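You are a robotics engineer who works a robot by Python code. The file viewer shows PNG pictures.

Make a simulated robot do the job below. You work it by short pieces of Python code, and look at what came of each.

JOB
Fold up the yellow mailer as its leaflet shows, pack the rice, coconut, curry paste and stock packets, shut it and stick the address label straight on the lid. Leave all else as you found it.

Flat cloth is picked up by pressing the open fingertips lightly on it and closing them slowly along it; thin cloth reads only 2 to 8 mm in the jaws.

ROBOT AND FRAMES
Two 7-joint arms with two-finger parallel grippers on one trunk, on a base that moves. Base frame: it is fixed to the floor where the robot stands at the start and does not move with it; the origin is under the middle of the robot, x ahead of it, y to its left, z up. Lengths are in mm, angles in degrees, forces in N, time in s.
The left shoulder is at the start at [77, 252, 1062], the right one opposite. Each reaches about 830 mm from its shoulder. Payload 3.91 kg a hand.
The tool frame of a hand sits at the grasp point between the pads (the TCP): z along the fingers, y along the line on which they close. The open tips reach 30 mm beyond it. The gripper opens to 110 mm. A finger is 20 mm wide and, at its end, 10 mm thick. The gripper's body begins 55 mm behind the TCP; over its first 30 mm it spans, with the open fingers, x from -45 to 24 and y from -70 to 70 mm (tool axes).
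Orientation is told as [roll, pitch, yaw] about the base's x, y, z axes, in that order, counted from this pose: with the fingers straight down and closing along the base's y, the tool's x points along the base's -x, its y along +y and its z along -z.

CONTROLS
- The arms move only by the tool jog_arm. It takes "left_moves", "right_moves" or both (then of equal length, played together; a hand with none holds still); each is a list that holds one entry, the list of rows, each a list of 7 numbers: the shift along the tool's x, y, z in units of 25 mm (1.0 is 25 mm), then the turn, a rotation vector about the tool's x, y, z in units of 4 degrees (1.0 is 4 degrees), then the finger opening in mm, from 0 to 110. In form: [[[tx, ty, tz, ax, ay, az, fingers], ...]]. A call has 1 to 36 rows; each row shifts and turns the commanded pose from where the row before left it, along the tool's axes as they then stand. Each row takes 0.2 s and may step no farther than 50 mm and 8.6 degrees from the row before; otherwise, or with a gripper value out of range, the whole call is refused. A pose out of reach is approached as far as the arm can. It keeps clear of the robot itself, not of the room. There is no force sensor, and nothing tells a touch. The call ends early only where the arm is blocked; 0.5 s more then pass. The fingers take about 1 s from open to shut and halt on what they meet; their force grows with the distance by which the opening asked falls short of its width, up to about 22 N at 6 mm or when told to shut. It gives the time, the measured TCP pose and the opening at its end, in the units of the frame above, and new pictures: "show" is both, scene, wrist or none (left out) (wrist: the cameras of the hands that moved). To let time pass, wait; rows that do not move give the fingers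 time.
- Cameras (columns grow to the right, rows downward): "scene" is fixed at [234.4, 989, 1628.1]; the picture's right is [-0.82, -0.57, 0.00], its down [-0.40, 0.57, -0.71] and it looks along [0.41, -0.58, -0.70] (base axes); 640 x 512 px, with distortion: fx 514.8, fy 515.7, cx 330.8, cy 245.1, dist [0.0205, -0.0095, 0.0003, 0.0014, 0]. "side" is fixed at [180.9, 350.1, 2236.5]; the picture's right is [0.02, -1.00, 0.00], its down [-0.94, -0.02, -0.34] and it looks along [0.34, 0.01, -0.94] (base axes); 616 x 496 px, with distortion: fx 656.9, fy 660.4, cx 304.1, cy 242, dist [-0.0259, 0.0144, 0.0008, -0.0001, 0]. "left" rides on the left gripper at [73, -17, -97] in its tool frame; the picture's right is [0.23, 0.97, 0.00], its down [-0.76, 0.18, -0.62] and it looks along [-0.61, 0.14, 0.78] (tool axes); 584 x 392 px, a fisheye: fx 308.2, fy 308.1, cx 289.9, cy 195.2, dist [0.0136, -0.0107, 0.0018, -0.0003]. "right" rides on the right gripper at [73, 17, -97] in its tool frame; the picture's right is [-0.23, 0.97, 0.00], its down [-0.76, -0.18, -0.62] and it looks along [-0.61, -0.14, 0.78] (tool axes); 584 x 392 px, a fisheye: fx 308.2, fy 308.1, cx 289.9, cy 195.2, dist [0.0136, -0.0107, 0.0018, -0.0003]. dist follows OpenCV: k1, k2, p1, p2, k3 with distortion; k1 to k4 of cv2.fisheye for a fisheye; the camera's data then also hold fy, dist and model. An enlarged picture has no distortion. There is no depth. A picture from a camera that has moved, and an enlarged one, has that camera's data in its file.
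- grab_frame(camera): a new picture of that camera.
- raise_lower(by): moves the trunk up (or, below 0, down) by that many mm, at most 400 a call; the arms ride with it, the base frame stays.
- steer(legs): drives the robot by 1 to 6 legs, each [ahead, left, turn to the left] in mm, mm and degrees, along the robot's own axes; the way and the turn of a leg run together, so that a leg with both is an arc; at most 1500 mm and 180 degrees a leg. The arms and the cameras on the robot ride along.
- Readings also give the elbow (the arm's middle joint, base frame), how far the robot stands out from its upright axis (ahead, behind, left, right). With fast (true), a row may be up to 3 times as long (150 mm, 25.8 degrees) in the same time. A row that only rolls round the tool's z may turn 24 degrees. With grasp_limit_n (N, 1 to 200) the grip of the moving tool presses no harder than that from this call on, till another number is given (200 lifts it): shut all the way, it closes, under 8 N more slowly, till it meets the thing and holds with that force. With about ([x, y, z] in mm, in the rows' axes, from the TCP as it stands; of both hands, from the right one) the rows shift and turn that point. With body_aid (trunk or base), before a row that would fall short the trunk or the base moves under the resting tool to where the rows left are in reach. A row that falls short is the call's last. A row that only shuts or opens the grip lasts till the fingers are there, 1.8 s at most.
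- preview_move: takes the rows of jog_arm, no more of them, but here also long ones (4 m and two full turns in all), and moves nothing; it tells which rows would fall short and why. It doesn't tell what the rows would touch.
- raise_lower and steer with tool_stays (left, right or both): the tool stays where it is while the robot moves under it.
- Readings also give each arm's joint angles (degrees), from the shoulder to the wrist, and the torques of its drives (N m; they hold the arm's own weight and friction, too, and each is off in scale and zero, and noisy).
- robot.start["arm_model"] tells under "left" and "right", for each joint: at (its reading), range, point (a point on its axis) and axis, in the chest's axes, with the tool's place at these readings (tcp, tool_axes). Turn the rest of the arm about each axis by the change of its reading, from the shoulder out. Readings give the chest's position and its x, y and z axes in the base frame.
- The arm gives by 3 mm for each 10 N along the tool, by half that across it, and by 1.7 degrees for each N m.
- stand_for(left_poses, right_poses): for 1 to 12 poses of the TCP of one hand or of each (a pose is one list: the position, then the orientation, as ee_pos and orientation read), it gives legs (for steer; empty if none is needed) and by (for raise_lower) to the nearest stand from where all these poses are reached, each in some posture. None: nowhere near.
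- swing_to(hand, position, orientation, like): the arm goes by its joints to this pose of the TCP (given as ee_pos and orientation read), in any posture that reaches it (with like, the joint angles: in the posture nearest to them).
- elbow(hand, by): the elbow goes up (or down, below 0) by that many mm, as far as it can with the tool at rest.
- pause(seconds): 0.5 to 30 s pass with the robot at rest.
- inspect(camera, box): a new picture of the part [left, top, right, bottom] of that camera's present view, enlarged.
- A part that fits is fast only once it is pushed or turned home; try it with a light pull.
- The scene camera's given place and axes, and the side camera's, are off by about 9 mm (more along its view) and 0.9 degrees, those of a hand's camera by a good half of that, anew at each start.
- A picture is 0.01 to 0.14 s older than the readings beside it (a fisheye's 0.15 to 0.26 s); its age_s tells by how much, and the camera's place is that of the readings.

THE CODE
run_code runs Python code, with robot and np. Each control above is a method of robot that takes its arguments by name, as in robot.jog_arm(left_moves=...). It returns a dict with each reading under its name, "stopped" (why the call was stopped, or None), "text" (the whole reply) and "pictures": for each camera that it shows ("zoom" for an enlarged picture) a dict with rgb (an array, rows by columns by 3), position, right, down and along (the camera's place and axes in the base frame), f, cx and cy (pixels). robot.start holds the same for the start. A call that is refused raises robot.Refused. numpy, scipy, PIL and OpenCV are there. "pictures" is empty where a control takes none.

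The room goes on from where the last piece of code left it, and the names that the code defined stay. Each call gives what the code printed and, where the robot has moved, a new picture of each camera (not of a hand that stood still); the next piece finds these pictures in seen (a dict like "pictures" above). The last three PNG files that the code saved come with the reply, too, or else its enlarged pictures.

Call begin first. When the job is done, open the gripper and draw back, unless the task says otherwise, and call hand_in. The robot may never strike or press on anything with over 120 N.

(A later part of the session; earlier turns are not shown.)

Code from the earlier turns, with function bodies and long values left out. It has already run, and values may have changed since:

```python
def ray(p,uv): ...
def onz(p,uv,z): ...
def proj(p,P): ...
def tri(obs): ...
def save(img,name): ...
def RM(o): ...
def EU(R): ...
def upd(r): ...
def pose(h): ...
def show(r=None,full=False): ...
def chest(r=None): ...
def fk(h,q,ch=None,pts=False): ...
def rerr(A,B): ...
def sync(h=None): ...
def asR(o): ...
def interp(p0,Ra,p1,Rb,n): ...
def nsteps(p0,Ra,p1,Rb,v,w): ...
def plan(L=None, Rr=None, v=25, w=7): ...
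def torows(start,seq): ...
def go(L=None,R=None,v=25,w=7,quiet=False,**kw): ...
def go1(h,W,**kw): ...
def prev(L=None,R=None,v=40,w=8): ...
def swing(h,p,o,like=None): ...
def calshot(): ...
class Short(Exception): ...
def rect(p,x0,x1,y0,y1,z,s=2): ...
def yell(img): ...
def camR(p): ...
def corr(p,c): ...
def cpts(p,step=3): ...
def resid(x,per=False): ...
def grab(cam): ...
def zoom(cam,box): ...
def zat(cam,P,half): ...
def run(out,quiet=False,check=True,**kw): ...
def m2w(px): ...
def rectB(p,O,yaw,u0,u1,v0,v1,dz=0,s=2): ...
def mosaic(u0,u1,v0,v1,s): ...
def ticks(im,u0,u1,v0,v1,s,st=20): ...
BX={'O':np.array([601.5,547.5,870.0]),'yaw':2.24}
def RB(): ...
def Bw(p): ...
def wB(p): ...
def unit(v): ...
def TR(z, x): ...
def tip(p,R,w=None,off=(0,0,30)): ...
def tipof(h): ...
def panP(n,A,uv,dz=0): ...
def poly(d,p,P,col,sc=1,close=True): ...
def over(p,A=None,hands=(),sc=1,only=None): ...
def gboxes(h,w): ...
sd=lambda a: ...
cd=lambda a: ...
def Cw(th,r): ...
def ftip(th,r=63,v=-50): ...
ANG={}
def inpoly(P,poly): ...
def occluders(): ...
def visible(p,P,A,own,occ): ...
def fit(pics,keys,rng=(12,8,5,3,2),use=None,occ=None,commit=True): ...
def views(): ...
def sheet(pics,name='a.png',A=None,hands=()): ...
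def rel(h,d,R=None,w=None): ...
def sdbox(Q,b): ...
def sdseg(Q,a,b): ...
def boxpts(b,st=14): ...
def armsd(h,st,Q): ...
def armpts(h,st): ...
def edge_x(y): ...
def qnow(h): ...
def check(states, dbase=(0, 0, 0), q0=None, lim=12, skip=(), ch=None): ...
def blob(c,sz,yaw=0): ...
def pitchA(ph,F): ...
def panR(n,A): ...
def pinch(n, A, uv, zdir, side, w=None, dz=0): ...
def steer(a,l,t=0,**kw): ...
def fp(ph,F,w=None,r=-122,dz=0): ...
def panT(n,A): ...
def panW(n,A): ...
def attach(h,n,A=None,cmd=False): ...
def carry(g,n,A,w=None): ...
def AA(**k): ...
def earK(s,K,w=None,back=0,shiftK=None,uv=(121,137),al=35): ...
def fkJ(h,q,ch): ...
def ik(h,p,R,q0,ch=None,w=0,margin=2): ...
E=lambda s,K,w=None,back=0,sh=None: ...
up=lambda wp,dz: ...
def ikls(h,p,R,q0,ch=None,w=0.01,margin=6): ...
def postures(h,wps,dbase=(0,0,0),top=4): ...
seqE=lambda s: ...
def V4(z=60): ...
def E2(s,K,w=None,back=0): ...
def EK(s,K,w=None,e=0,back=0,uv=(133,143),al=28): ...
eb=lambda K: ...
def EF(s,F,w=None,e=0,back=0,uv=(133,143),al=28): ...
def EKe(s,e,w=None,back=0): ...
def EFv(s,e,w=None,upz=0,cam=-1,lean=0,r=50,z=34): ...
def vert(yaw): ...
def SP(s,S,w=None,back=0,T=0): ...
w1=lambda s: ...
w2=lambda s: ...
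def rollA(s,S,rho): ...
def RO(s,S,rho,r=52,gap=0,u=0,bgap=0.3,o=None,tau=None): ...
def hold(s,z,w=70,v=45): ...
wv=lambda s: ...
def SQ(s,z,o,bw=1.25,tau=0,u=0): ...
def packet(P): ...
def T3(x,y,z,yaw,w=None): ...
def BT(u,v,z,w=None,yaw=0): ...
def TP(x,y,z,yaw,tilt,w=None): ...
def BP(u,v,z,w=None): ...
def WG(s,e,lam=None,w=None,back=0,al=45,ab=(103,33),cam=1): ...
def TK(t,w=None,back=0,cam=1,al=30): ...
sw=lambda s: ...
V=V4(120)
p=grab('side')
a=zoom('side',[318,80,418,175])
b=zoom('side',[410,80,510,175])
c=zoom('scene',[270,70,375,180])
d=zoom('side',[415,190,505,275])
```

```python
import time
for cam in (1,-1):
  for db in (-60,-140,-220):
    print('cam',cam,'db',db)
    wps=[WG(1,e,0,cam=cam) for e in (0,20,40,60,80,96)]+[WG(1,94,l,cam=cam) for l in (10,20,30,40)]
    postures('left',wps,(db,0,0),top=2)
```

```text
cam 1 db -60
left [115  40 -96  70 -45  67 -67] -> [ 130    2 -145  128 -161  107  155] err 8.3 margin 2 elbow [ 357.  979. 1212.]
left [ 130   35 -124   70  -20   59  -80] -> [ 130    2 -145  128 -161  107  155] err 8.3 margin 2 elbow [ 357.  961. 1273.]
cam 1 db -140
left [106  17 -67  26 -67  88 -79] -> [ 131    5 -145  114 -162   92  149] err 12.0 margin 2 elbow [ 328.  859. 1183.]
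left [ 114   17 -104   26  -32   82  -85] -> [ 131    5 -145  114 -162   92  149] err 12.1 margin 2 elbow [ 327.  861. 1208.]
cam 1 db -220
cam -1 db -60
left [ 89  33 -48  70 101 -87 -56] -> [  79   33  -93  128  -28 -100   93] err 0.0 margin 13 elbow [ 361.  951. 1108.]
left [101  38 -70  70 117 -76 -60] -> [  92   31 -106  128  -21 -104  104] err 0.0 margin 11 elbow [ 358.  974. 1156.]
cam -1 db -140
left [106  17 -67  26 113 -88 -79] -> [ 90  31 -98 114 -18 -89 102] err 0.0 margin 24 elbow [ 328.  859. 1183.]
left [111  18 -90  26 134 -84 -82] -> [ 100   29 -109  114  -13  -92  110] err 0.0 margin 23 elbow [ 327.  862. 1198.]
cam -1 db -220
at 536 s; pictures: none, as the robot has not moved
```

```python
ANG.setdefault('tuck',0);ANG.setdefault('wL',0);ANG.setdefault('wR',0)
for al in (45,55):
  print('al',al)
  S=[]
  for e,l,w,b in [(0,0,30,60),(0,0,30,0),(30,0,3,0),(60,0,3,0),(96,0,3,0),(94,15,3,0),(94,30,3,0),(94,42,3,0),(90,42,16,0),(90,42,16,60)]:
    S.append(('e%d l%d b%d'%(e,l,b),AA(wL=e,wR=e,lid=l,tuck=64),WG(1,e,l,w,b,al=al,cam=-1),WG(-1,e,l,w,b,al=al,cam=-1)))
  check(S,(-100,0,0),{'left':[100,30,-70,60,110,-80,-60],'right':[100,30,-70,60,110,-80,-60]},skip=(('l','wL'),('r','wR')))
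```

```text
al 45
e0 l0 b60 l[105, 32, -65, 51, 115, -89, -68] r[107, 26, -66, 42, 115, -91, -72]
e0 l0 b0 l[101, 30, -66, 54, 113, -83, -66] r[102, 25, -66, 47, 113, -85, -70]
e30 l0 b0 l[99, 44, -70, 88, 95, -58, -19] r[99, 41, -70, 84, 97, -59, -23]
e60 l0 b0 l[102, 44, -77, 106, 61, -61, 37] r[103, 42, -78, 103, 63, -59, 34]
e96 l0 b0 l[105, 29, -81, 104, 43, -90, 80] r[105, 27, -82, 103, 43, -88, 78] l.body/tuck:10 l.bump/tuck:6 r.body/tuck:10 r.bump/tuck:6
e94 l15 b0 l[102, 33, -89, 118, 22, -90, 90] r[102, 31, -88, 116, 23, -87, 89] l.bump/tuck:8 r.bump/tuck:8
e94 l30 b0 l[95, 33, -96, 123, -2, -94, 99] r[95, 32, -96, 121, -3, -91, 97] l.bump/tuck:8 r.bump/tuck:8
e94 l42 b0 l[88, 32, -101, 121, -24, -96, 102] r[88, 32, -100, 120, -24, -93, 102] l.bump/tuck:8 r.bump/tuck:8
e90 l42 b0 l[87, 34, -100, 122, -25, -92, 99] r[87, 34, -100, 121, -25, -89, 99] l.bump/tuck:10 r.bump/tuck:10
e90 l42 b60 l[81, 35, -99, 132, -31, -100, 93] r[81, 35, -99, 131, -31, -97, 93]
al 55
e0 l0 b60 l[100, 33, -60, 49, 120, -87, -73] r[102, 27, -60, 40, 120, -91, -77]
e0 l0 b0 l[96, 30, -59, 53, 118, -81, -71] r[98, 25, -60, 45, 118, -84, -75]
e30 l0 b0 l[91, 47, -65, 91, 97, -49, -24] r[92, 43, -65, 87, 99, -51, -28]
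e60 l0 b0 l[92, 47, -70, 111, 48, -55, 40] r[93, 45, -71, 108, 51, -53, 37]
e96 l0 b0 l[94, 28, -74, 110, 24, -94, 77] r[94, 27, -74, 108, 25, -91, 76]
e94 l15 b0 l[89, 32, -82, 119, 3, -92, 85] r[89, 31, -81, 118, 4, -89, 84]
e94 l30 b0 l[82, 33, -89, 121, -22, -93, 92] r[82, 32, -88, 119, -22, -89, 92]
e94 l42 b0 l[76, 32, -93, 116, -42, -92, 98] r[76, 31, -92, 115, -42, -89, 98]
e90 l42 b0 l[75, 34, -92, 117, -43, -88, 96] r[75, 34, -92, 116, -43, -84, 97]
e90 l42 b60 l[68, 35, -93, 125, -50, -93, 91] r[69, 35, -93, 125, -50, -90, 92]
at 536 s; pictures: none, as the robot has not moved
```

```python
WGm=lambda s,e,lam=None,w=None,back=0:WG(s,e,lam,w,back,al=55,cam=-1)
for cam in (1,-1):
  for al in (15,30):
    print('cam',cam,'al',al)
    qs=postures('right',[TK(t,cam=cam,al=al) for t in (0,20,40,60,80,106)],(-100,0,0),top=3)
S=[('t%d b%d'%(t,b),AA(tuck=t),WGm(1,0,None,3),TK(t,w,b)) for t,w,b in [(0,30,70),(0,30,0),(30,3,0),(60,3,0),(90,3,0),(106,3,0),(64,30,0),(64,30,70)]]
check(S,(-100,0,0),{'left':[100,30,-70,60,110,-80,-60],'right':[106,35,-65,65,129,-79,120]},skip=(('l','wL'),('r','tuck')))
```

```text
cam 1 al 15
right [ 96  19 -50  46 126 -79 109] -> [ 64  18 -20  77 110 -62  10] err 0.0 margin 36 elbow [ 353.  197. 1130.]
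right [103  23 -73  46 147 -73 102] -> [ 65  21 -26  77 116 -58   8] err 0.0 margin 22 elbow [ 353.  180. 1163.]
right [ 127   16 -141   46 -145  -73   76] -> [ 113   36 -116   77 -141  -46  -52] err 0.0 margin 9 elbow [ 356.  209. 1263.]
cam 1 al 30
right [102  18 -54  45 115 -84 115] -> [ 57  24 -27  91 107 -37  17] err 0.0 margin 31 elbow [ 361.  208. 1164.]
right [111  21 -79  45 138 -76 110] -> [ 60  28 -34  91 115 -32  14] err 0.0 margin 29 elbow [ 358.  192. 1200.]
right [115  22 -92  45 -30  73 -75] -> [  58   24  -28   91  -72   36 -163] err 0.0 margin 9 elbow [ 357.  191. 1220.]
cam -1 al 15
right [111  24 -94  46 -12  70  95] -> [ 79  34 -57  77 -30  44  -9] err 0.0 margin 44 elbow [ 354.  177. 1196.]
right [103  23 -73  46 -32  73 102] -> [ 72  30 -43  77 -45  49   0] err 0.0 margin 42 elbow [ 353.  180. 1164.]
right [ 96  19 -50  46 -54  79 109] -> [ 66  22 -28  77 -61  57   7] err 0.0 margin 36 elbow [ 354.  197. 1130.]
cam -1 al 30
right [ 118   21 -100   45  -21   72  102] -> [ 66  34 -46  91 -48  24   3] err 0.0 margin 43 elbow [ 356.  193. 1234.]
right [110  21 -79  45 -42  76 109] -> [ 63  31 -39  91 -57  28  10] err 0.0 margin 39 elbow [ 359.  193. 1200.]
right [103  18 -55  45 -63  83 115] -> [ 59  26 -31  91 -68  34  15] err 0.0 margin 32 elbow [ 361.  206. 1166.]
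t0 b70 l[97, 30, -61, 52, 119, -82, -71] r[109, 23, -63, 39, 127, -88, 111]
t0 b0 l[96, 30, -60, 52, 118, -82, -71] r[105, 19, -62, 45, 123, -81, 114]
t30 b0 l[96, 30, -59, 52, 117, -82, -71] r[95, 32, -58, 76, 112, -59, 103]
t60 b0 l[96, 30, -58, 52, 117, -83, -70] r[84, 38, -53, 91, 102, -40, 84]
t90 b0 l[95, 29, -57, 52, 116, -83, -70] r[68, 34, -42, 95, 105, -30, 45]
t106 b0 l[95, 29, -57, 52, 116, -83, -70] r[59, 26, -31, 91, 111, -34, 16]
t64 b0 l[95, 29, -56, 52, 115, -83, -70] r[80, 37, -50, 93, 100, -39, 81]
t64 b70 l[95, 29, -56, 52, 115, -83, -70] r[77, 46, -44, 99, 106, -42, 79]
at 536 s; pictures: none, as the robot has not moved
```

```python
steer(-100,0)
Lw=WGm(1,0,None,36,75);Rw=TK(0,36,85)
print(np.round(Lw[0]),EU(Lw[1]),np.round(Rw[0]),EU(Rw[1]))
L1=(np.array([520,860,1150.]),Lw[1],36);R1=(np.array([520,260,1200.]),Rw[1],36)
prev([L1,Lw],[R1,Rw])
```

```text
base [-11.7, 538.9, -0.3] stopped None
[ 638.  777. 1108.] [ -2.1 -55.  -87.2] [ 648.  376. 1187.] [ -2.4  60.  -91. ]
19 rows: every row is in reach
at 537 s; pictures: scene, right, left, side
```

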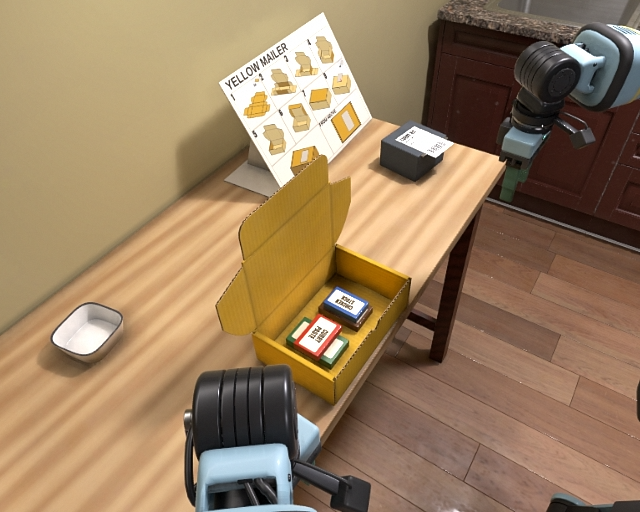

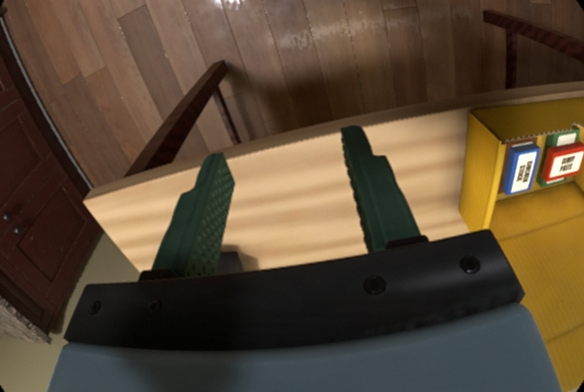

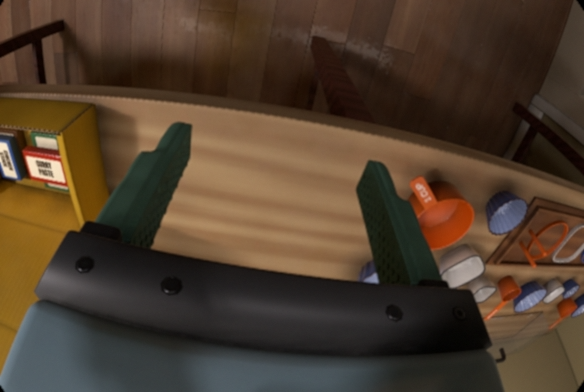

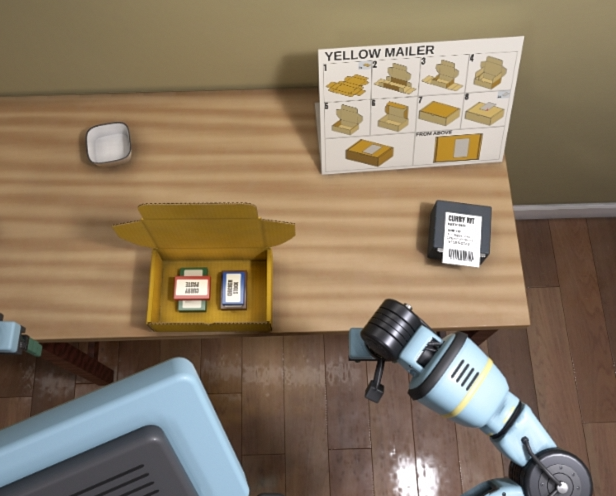

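```python
V=V4(120);fit([V[1],V[3]],['x','y','yaw','lid','K','wL','wR','tuck'],rng=(6,4,3,2),commit=False)
LBs=[zoom('side',[425,195,500,275]),zoom('scene',[385,115,460,175])]
Lw=WGm(1,0,None,36,75);Rw=TK(0,36,85)
go([L1,Lw],[R1,Rw],v=30,w=7)
V=V4(150);A=fit(V,['x','y','yaw','lid','K','wL','wR','tuck'],rng=(6,4,3,2),commit=False)
sheet(LBs,'b.png',A=False);sheet(V,'a.png')
```

```text
fit {'x': 559.6, 'y': 542.7, 'yaw': 1.1, 'lid': -1.1, 'K': 89.5, 'wL': 1.4, 'wR': -0.4, 'tuck': 0.7} n [337, 455] med 0.37
left at [ 639.   777.3 1108.7] [ -1.6 -55.  -87.9] w 36.6 err [0.9 0.2 0.8] [-0.  -0.3 -0.3] q [107  35 -73  46 131 -86 -76]
right at [ 648.7  375.9 1188.9] [ -2.3  60.  -90.8] w 36.0 err [1.1 0.3 1.8] [ 0.  -0.   0.1] q [117  24 -80  37 142 -87 107]
fit {'x': 559.7, 'y': 543.4, 'yaw': 0.8, 'lid': 0.2, 'K': 88.9, 'wL': 1.1, 'wR': 0.7, 'tuck': -0.8} n [307, 422, 223, 456] med 0.54
at 543 s; pictures: scene, right, left, side, b.png, a.png
```

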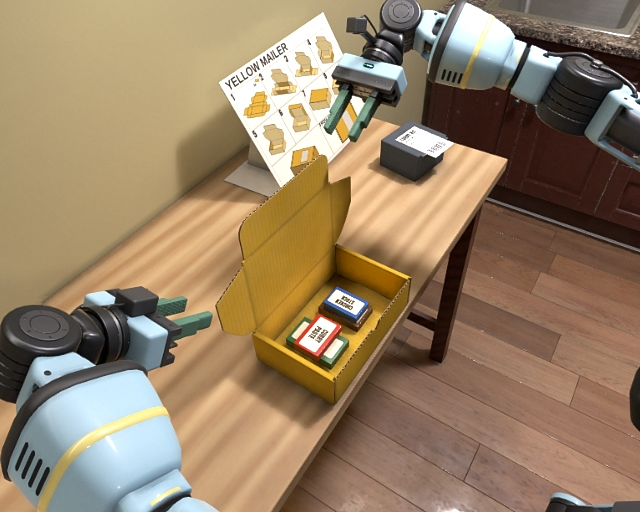

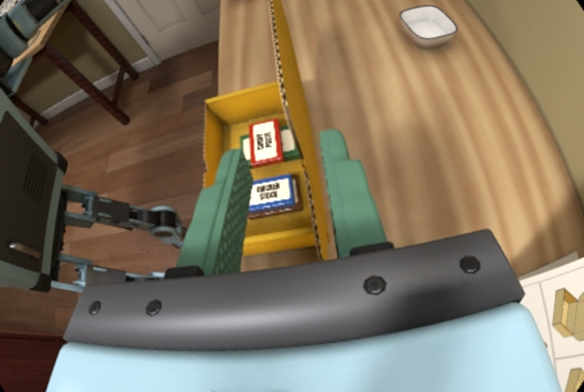

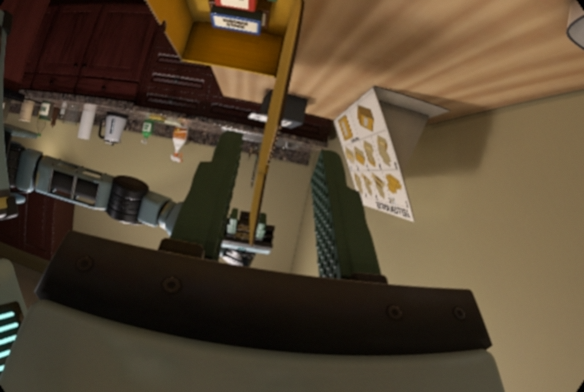

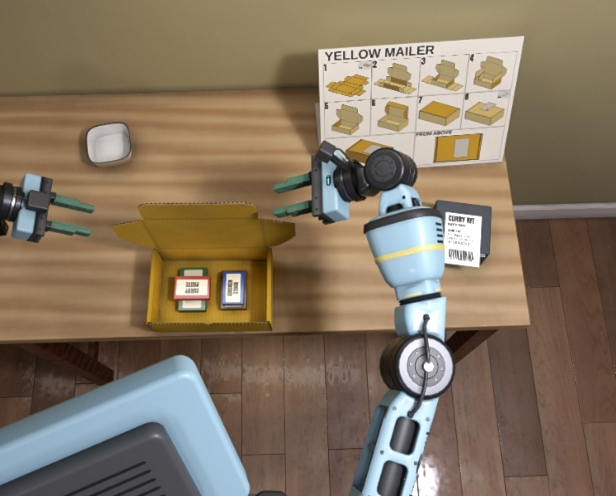

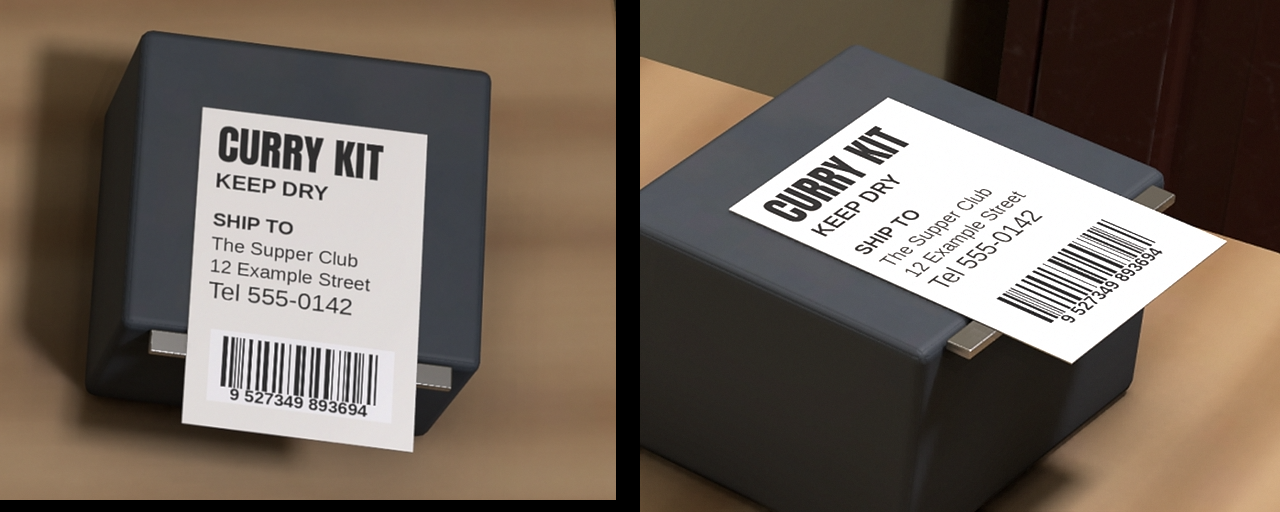

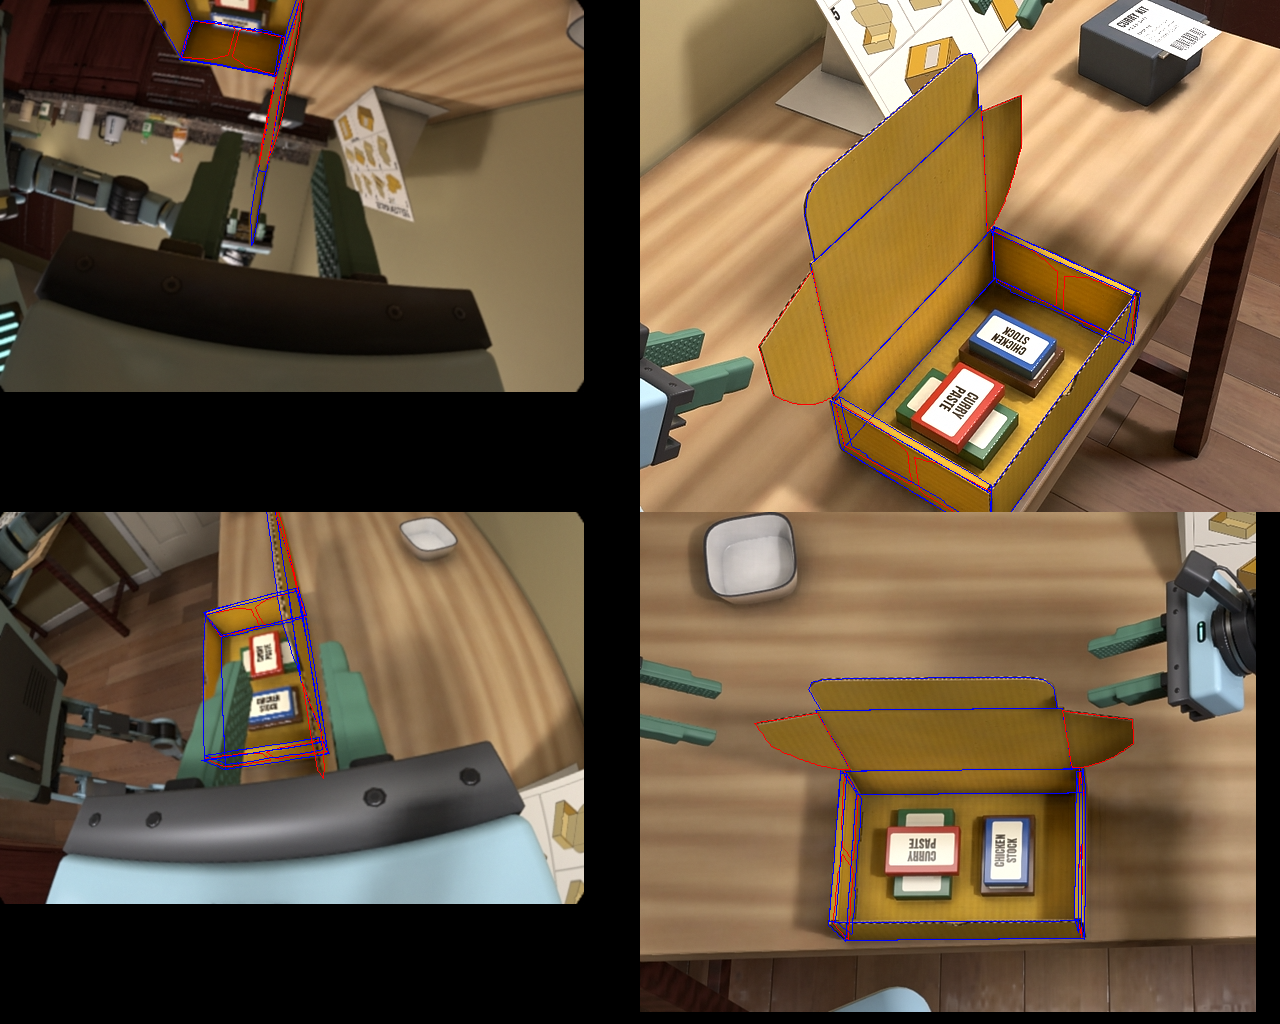

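```python
go(WGm(1,0,None,30,0),TK(0,30,0),v=15)
go(WGm(1,0,None,0,0),TK(0,0,0));upd(robot.pause(seconds=1.0));show(full=True)
V=V4(150);A=fit(V,['x','y','yaw','lid','wL','wR','tuck'],rng=(6,4,3,2),commit=False);sheet(V,'a.png')
```

```text
left at [ 637.5  716.8 1065.7] [ -1.5 -55.  -87.7] w 30.1 err [-0.9  1.2  0.8] [-0.  -0.3 -0. ] q [104  33 -74  53 130 -77 -73]
right at [ 644.3  450.4 1146.6] [ -2.3  60.  -90.7] w 30.1 err [-1.   1.2  1.9] [ 0.  -0.   0.2] q [112  21 -77  46 137 -77 111]
left at [ 637.9  717.1 1065.7] [ -1.4 -55.  -87.7] w 2.0 err [-0.5  1.5  0.8] [-0.  -0.4  0. ] q [104  33 -74  53 130 -77 -73]
right at [ 644.2  450.8 1146.5] [ -2.1  59.9 -90.5] w 2.4 err [-1.1  1.6  1.8] [-0.1 -0.1  0.2] q [111  21 -77  46 137 -77 111]
t 547.3 stopped None
  left [637.9, 716.6, 1066.2] [-1.5, -55.1, -87.7] w 2.0 q [103.5, 32.6, -74.4, 53.3, 130.1, -76.9, -73.0] elb [337.1, 944.2, 1156.9]
  right [644.3, 450.1, 1146.7] [-2.1, 60.0, -90.6] w 2.4 q [111.4, 21.4, -76.7, 45.7, 136.7, -76.9, 110.6] elb [361.7, 192.5, 1196.3]
  base [-11.9, 538.9, -0.3] chest [22.3, 540.4, 1194.0] [0.3635, -0.0019, 0.9316] trunk [-445.0, 69.0] out [713.0, 280.0, 477.0, 418.0]
fit {'x': 558.5, 'y': 542.8, 'yaw': 1.4, 'lid': -1.4, 'wL': -0.2, 'wR': 1.1, 'tuck': 2.1} n [234, 401, 182, 409] med 0.5
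at 547 s; pictures: scene, right, left, side, a.png
```

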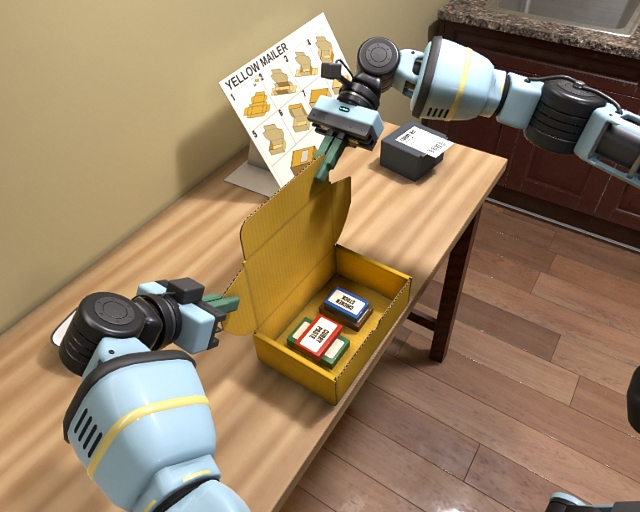

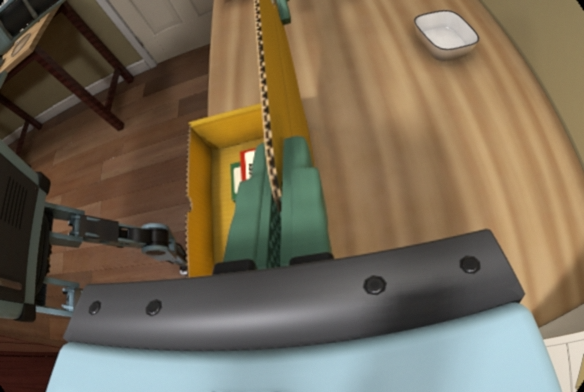

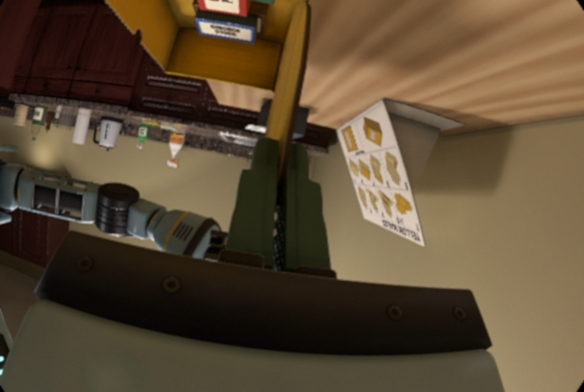

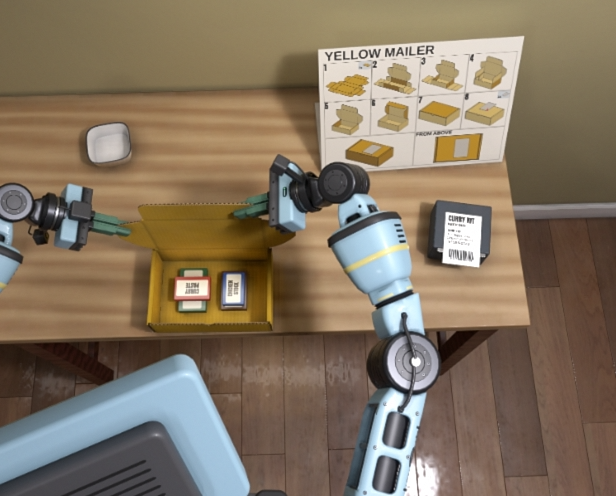

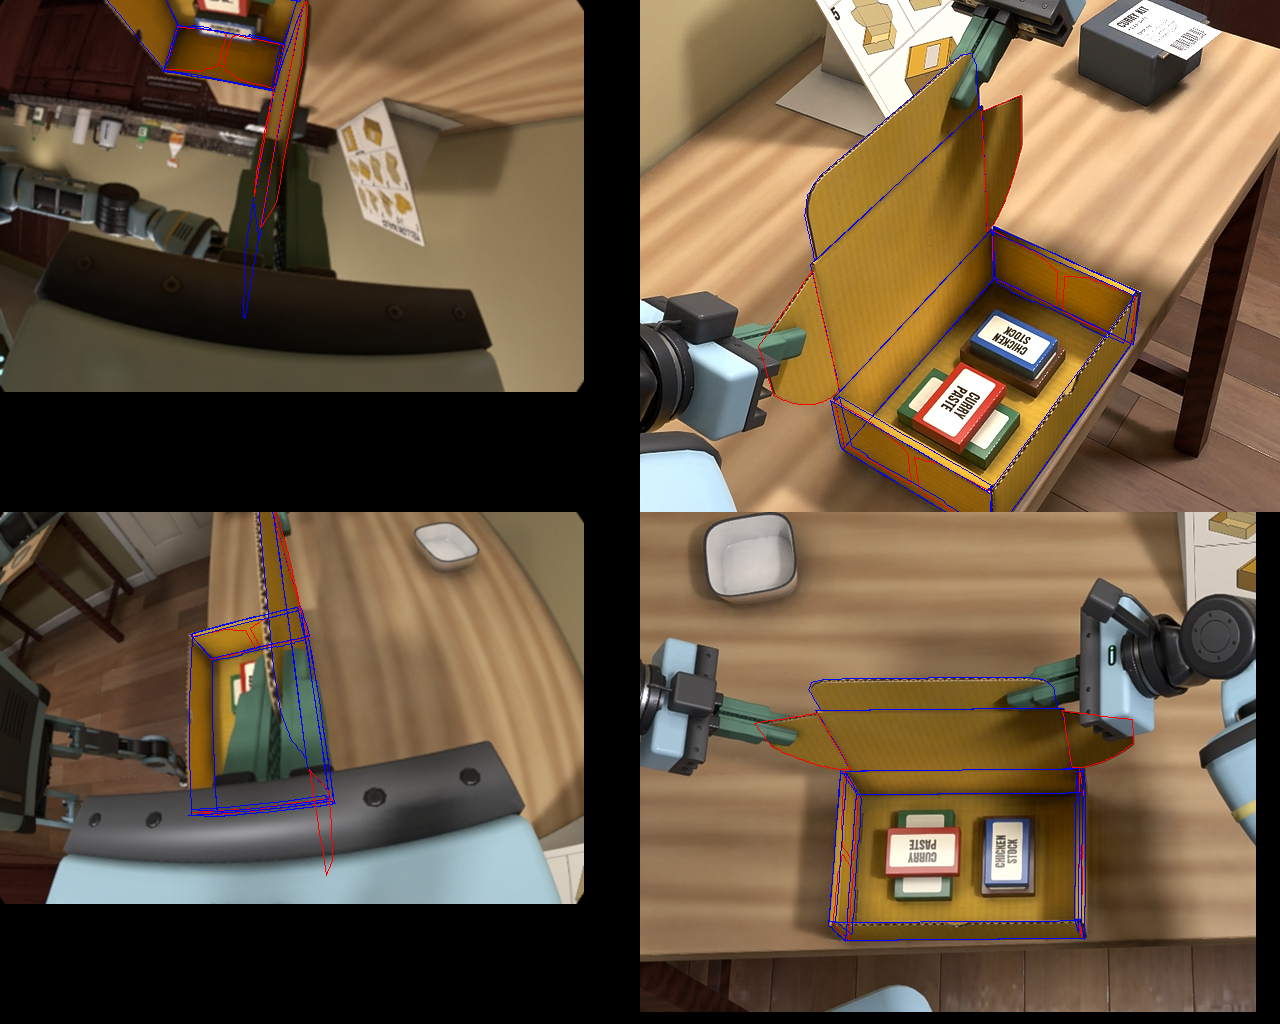

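```python
go(None,[TK(t,0) for t in range(5,61,5)],v=10,w=5)
ANG['tuck']=60
V=V4(150);A=fit(V,['x','y','yaw','lid','wL','wR','tuck'],rng=(6,4,3,2),commit=False);sheet(V,'a.png')
```

```text
right at [ 605.8  448.1 1123.5] [ 72.9  26.8 -32.7] w 2.5 err [-0.  -0.3  0.5] [-0.1  0.2  0.3] q [ 96  42 -70  92 116 -31  80]
fit {'x': 561.4, 'y': 542.5, 'yaw': 1.5, 'lid': -0.1, 'wL': -1.1, 'wR': 0.7, 'tuck': 58.3} n [246, 415, 228, 378] med 0.5
at 550 s; pictures: scene, right, side, a.png
```

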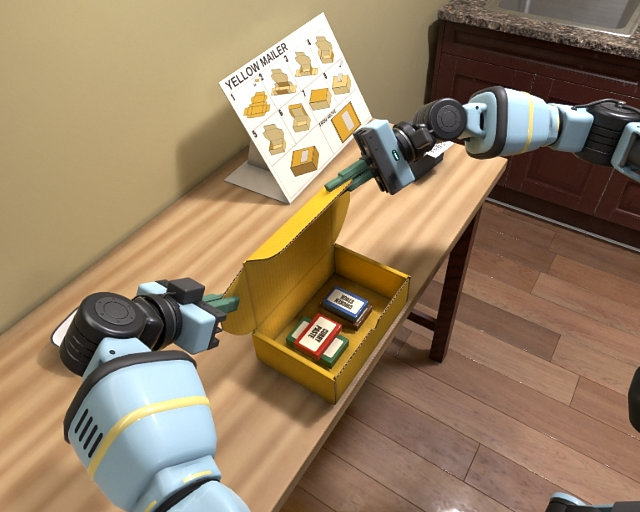

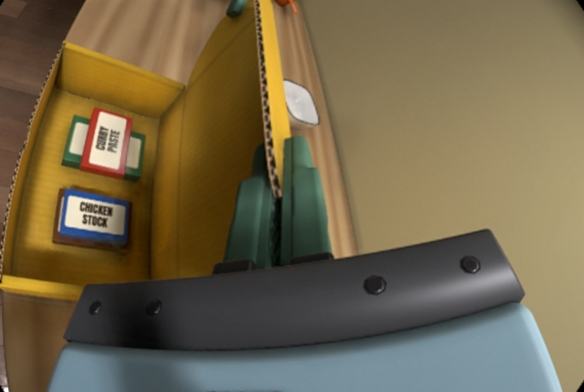

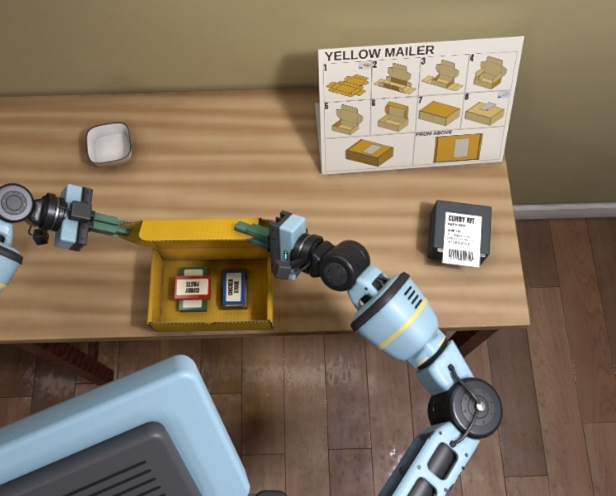

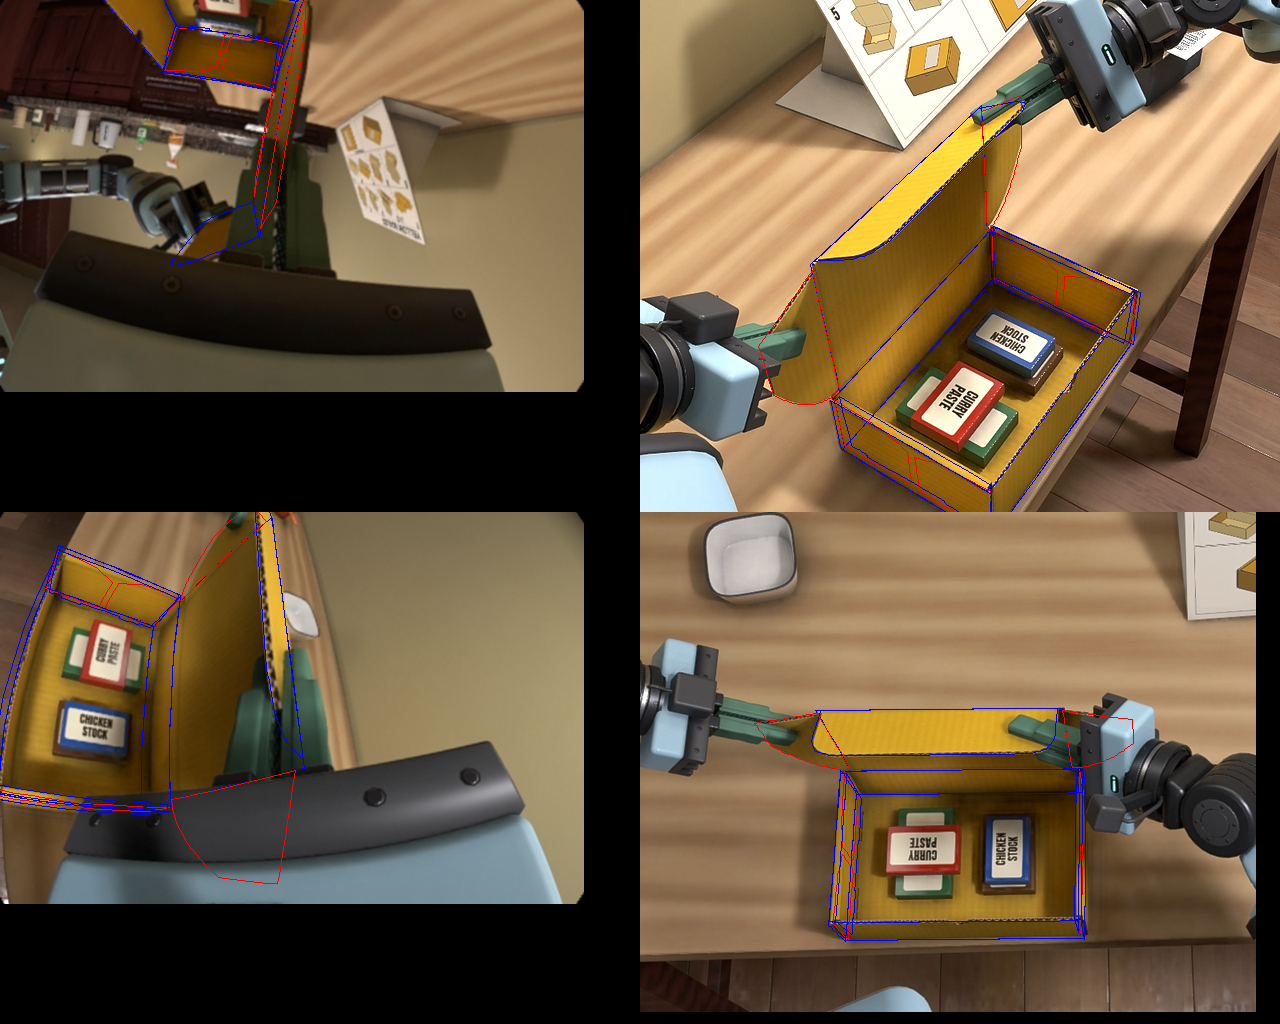

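```python
go(None,[TK(t,0) for t in list(range(64,105,4))+[107]],v=10,w=4)
ANG['tuck']=105
V=V4(150);A=fit(V,['x','y','yaw','lid','wL','wR','tuck'],rng=(6,4,3,2),commit=False)
go(None,[TK(t,0) for t in range(102,65,-4)],v=10,w=4)
go(None,TK(66,26));upd(robot.pause(seconds=0.5))
ANG['tuck']=65
V2=V4(150);A=fit(V2,['x','y','yaw','lid','wL','wR','tuck'],rng=(6,4,3,2),commit=False);sheet([V[1],V[3],V2[1],V2[2]],'a.png',A=False)
```

```text
right at [ 601.4  449.1 1090.5] [ 97.7 -13.4 -29.4] w 2.5 err [0.4 0.8 3.1] [-0.2  0.4  0.4] q [ 64  31 -38  92 120 -29  11]
fit {'x': 561.9, 'y': 542.0, 'yaw': 2.0, 'lid': -0.4, 'wL': -1.8, 'wR': 1.9, 'tuck': 104.4} n [274, 431, 126, 390] med 0.5
right at [ 605.5  448.4 1120.3] [ 76.4  21.5 -31.5] w 2.2 err [1.9 0.1 1.5] [-0.4  0.1  0.1] q [ 94  43 -69  94 115 -28  74]
right at [ 606.4  449.9 1121.3] [ 76.4  21.5 -31.5] w 26.4 err [2.8 1.6 2.5] [-0.4  0.1  0.1] q [ 94  43 -69  93 115 -28  74]
fit {'x': 559.2, 'y': 541.2, 'yaw': 2.1, 'lid': -1.2, 'wL': -1.7, 'wR': 1.4, 'tuck': 66.7} n [262, 420, 290, 372] med 0.5
at 556 s; pictures: scene, right, side, a.png
```

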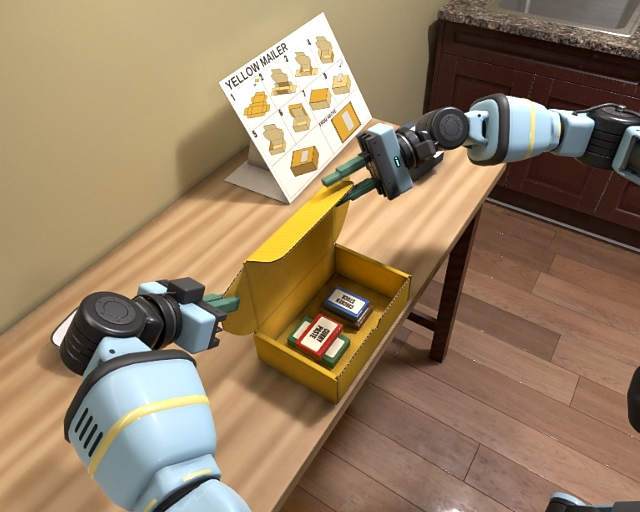

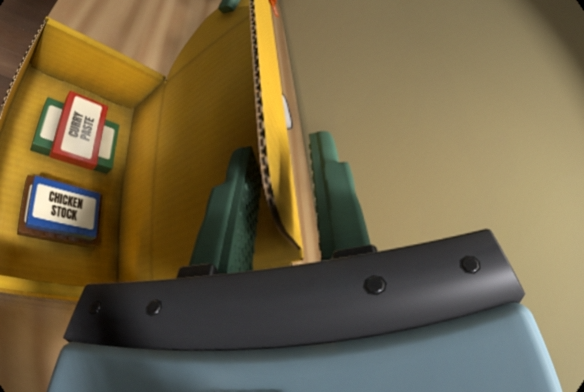

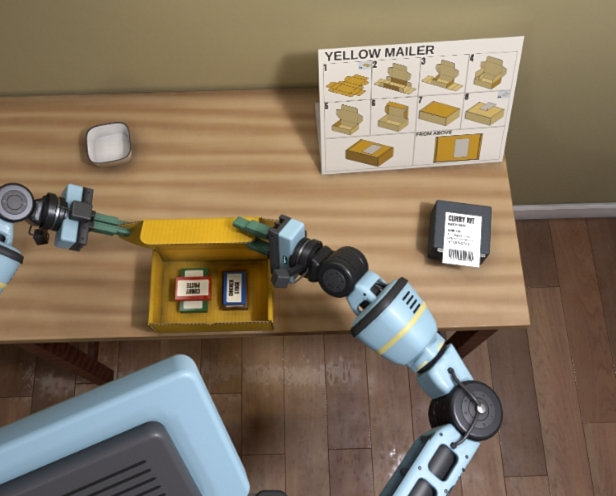

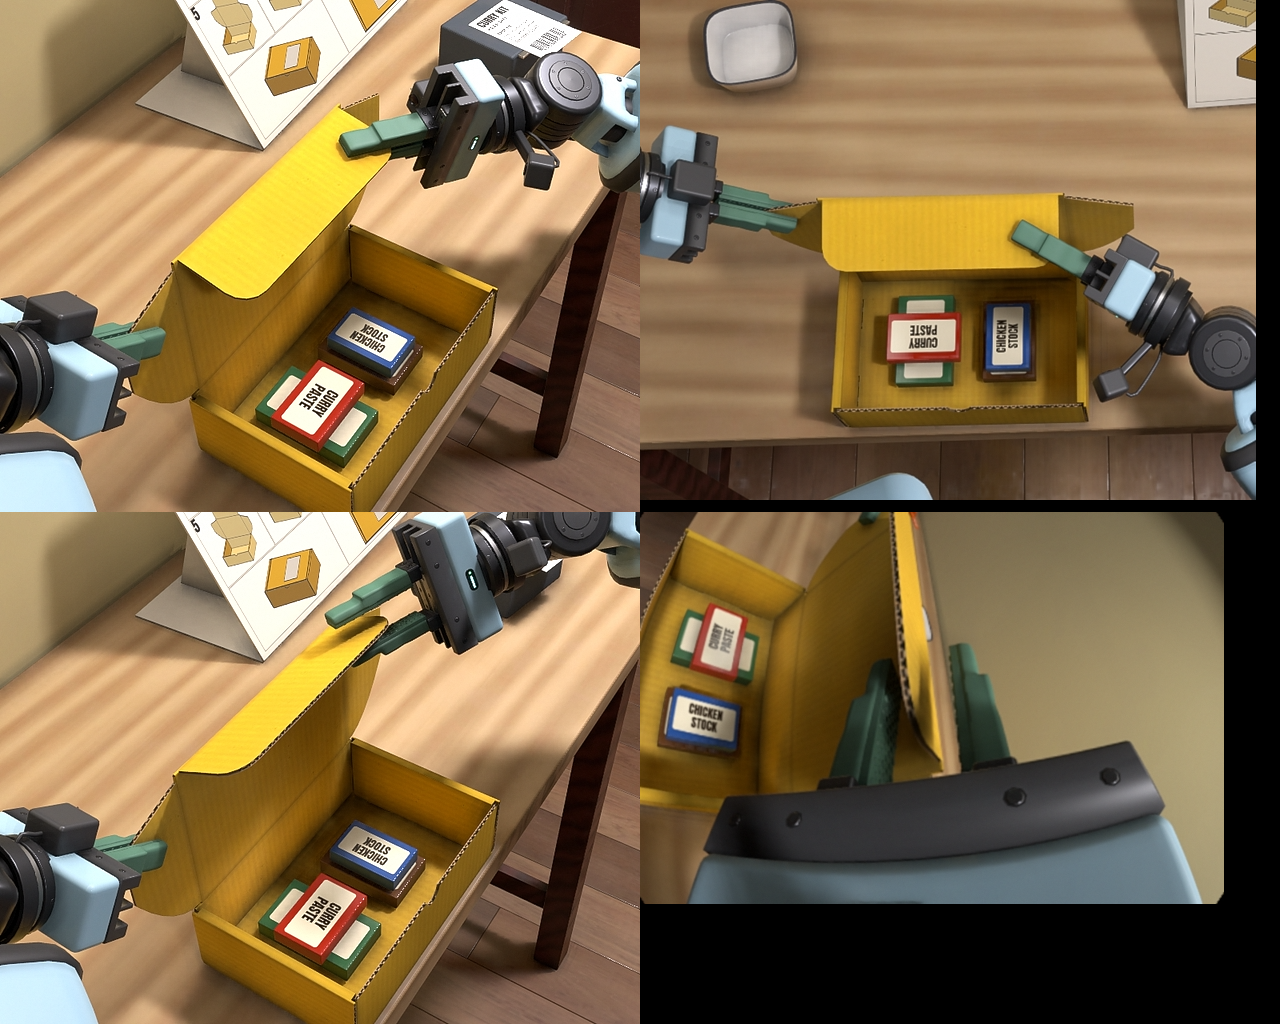

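```python
go(None,TK(66,26,80),v=15)
go(WGm(1,0,None,24,0),None)
Rw=WGm(-1,0,None,36,80);R1=(Bw([40,-290,270]),None,36)
R2=(Bw([50,-290,260]),Rw[1],36)
prev(None,[R1,R2,Rw])
go(None,[R1,R2,Rw],v=25,w=7)
V=V4(150);A=fit(V,['x','y','yaw','lid','wL','wR','tuck'],rng=(6,4,3,2),commit=True);sheet(V,'a.png')
```

```text
right at [ 568.3  379.3 1140.3] [ 76.5  21.5 -31.5] w 26.4 err [-0.5  0.9  4.4] [-0.3  0.   0. ] q [ 91  55 -64 101 122 -32  70]
left at [ 636.9  714.2 1067.7] [ -1.5 -54.9 -87.8] w 24.3 err [-1.5 -1.4  2.8] [ 0.1 -0.3 -0.1] q [104  33 -74  54 130 -77 -73]
22 rows: every row is in reach
right at [ 648.1  311.8 1112. ] [  2.1 -54.8  89.2] w 35.8 err [0.8 2.7 1.2] [-0.2  0.  -0.2] q [103  25 -49  36 110 -97 -76]
fit {'x': 559.6, 'y': 541.3, 'yaw': 1.8, 'lid': -1.0, 'wL': -1.8, 'wR': -0.2, 'tuck': 65.9} n [303, 442, 253, 474] med 0.55
at 565 s; pictures: scene, right, left, side, a.png
```

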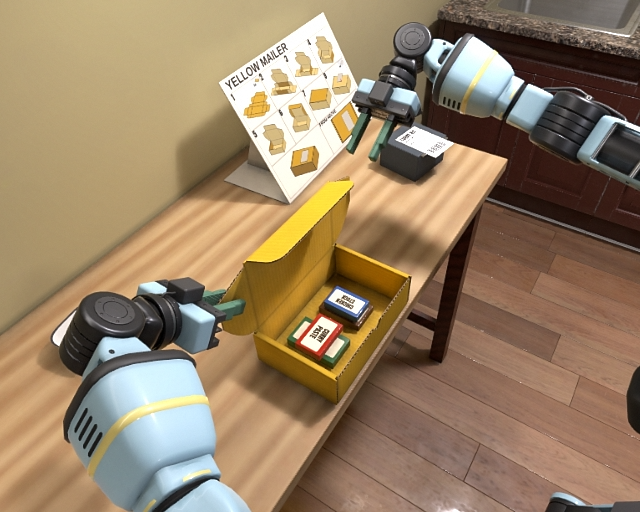

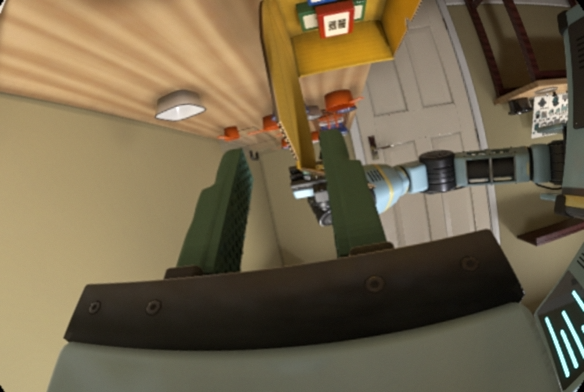

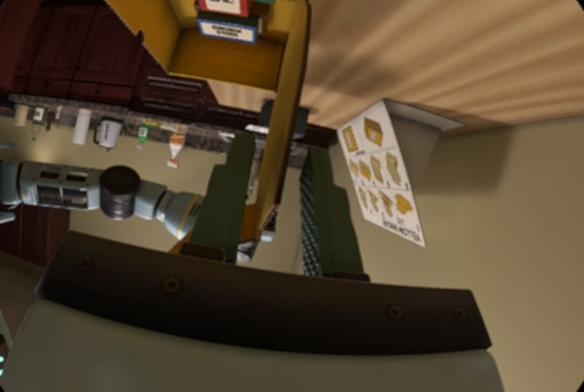

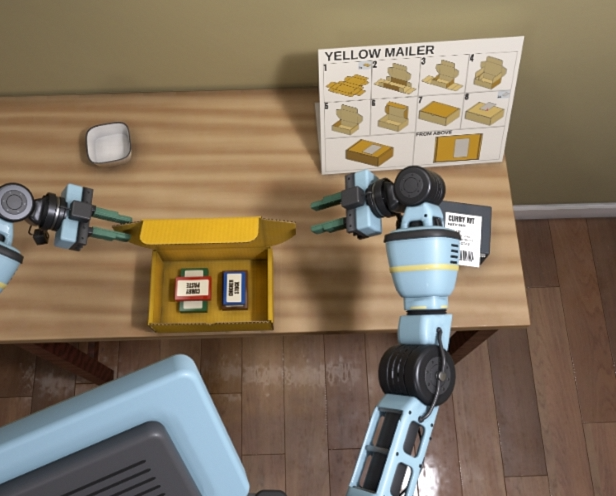

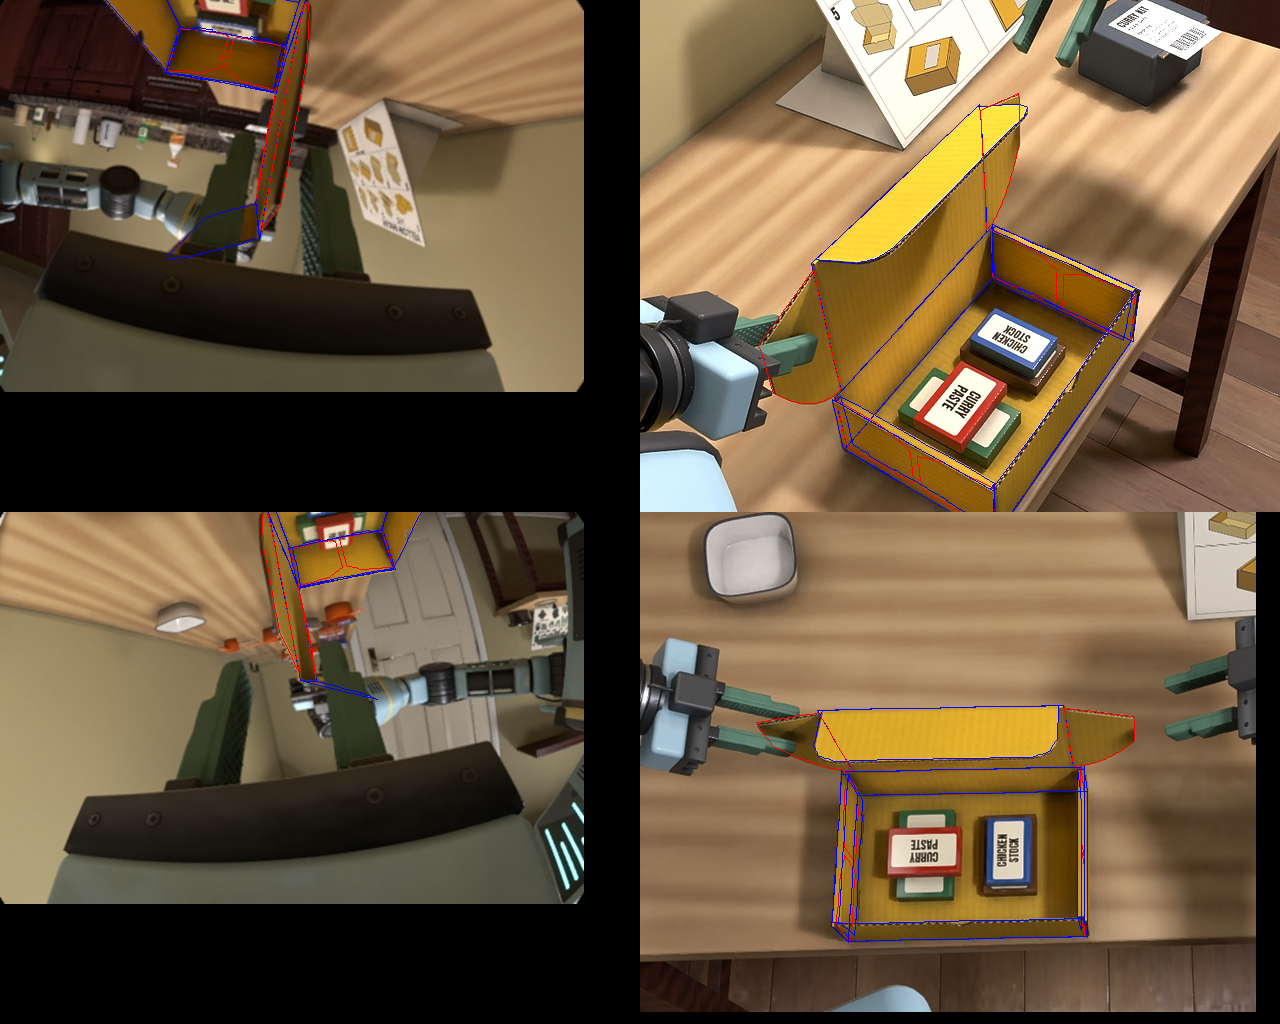

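```python
go(WGm(1,0,None,24,0),WGm(-1,0,None,30,0),v=15)
go(WGm(1,0,None,0,0),WGm(-1,0,None,0,0));upd(robot.pause(seconds=1.0))
es=list(range(4,97,4))
prev([WGm(1,e,None,0) for e in es],[WGm(-1,e,None,0) for e in es])
es=list(range(4,57,4))
go([WGm(1,e,None,0) for e in es],[WGm(-1,e,None,0) for e in es],v=10,w=5)
ANG['wL']=ANG['wR']=55
V=V4(150);A=fit(V,['x','y','yaw','lid','wL','wR','tuck'],rng=(6,4,3,2),commit=False);sheet(V,'a.png')
```

```text
left at [ 637.   713.7 1067.1] [ -2.4 -55.3 -86.7] w 24.3 err [-0.6 -0.7  2.2] [-0.3 -0.1 -0.4] q [104  33 -74  54 130 -76 -72]
right at [ 648.2  373.9 1066.4] [  2.6 -55.   89.3] w 29.9 err [0.1 0.5 1.5] [ 0.  -0.  -0.3] q [ 98  22 -52  42 111 -89 -74]
left at [ 637.3  713.8 1067.1] [ -2.3 -55.3 -86.7] w 2.1 err [-0.3 -0.6  2.2] [-0.3 -0.2 -0.3] q [104  33 -74  54 130 -76 -72]
right at [ 648.9  374.4 1066.7] [  2.4 -55.   89.9] w 2.6 err [0.8 1.  1.8] [ 0.  -0.1  0.1] q [ 98  22 -52  42 111 -89 -74]
24 rows: every row is in reach
left at [ 589.7  687.3 1067.3] [ -1.4 -54.  -31.3] w 2.1 err [-1.  -0.2  1.2] [-0.1 -0.2 -0.2] q [116  49 -97 110  56 -41  46]
right at [ 599.   397.5 1068.4] [  1.3 -54.   34.8] w 2.3 err [-0.6  0.2  2.3] [ 0.1 -0.2  0.1] q [ 89  43 -61 106  58 -55  24]
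fit {'x': 557.6, 'y': 540.2, 'yaw': 2.1, 'lid': -1.6, 'wL': 54.6, 'wR': 56.4, 'tuck': 66.2} n [197, 322, 197, 422] med 0.33
at 571 s; pictures: scene, right, left, side, a.png
```

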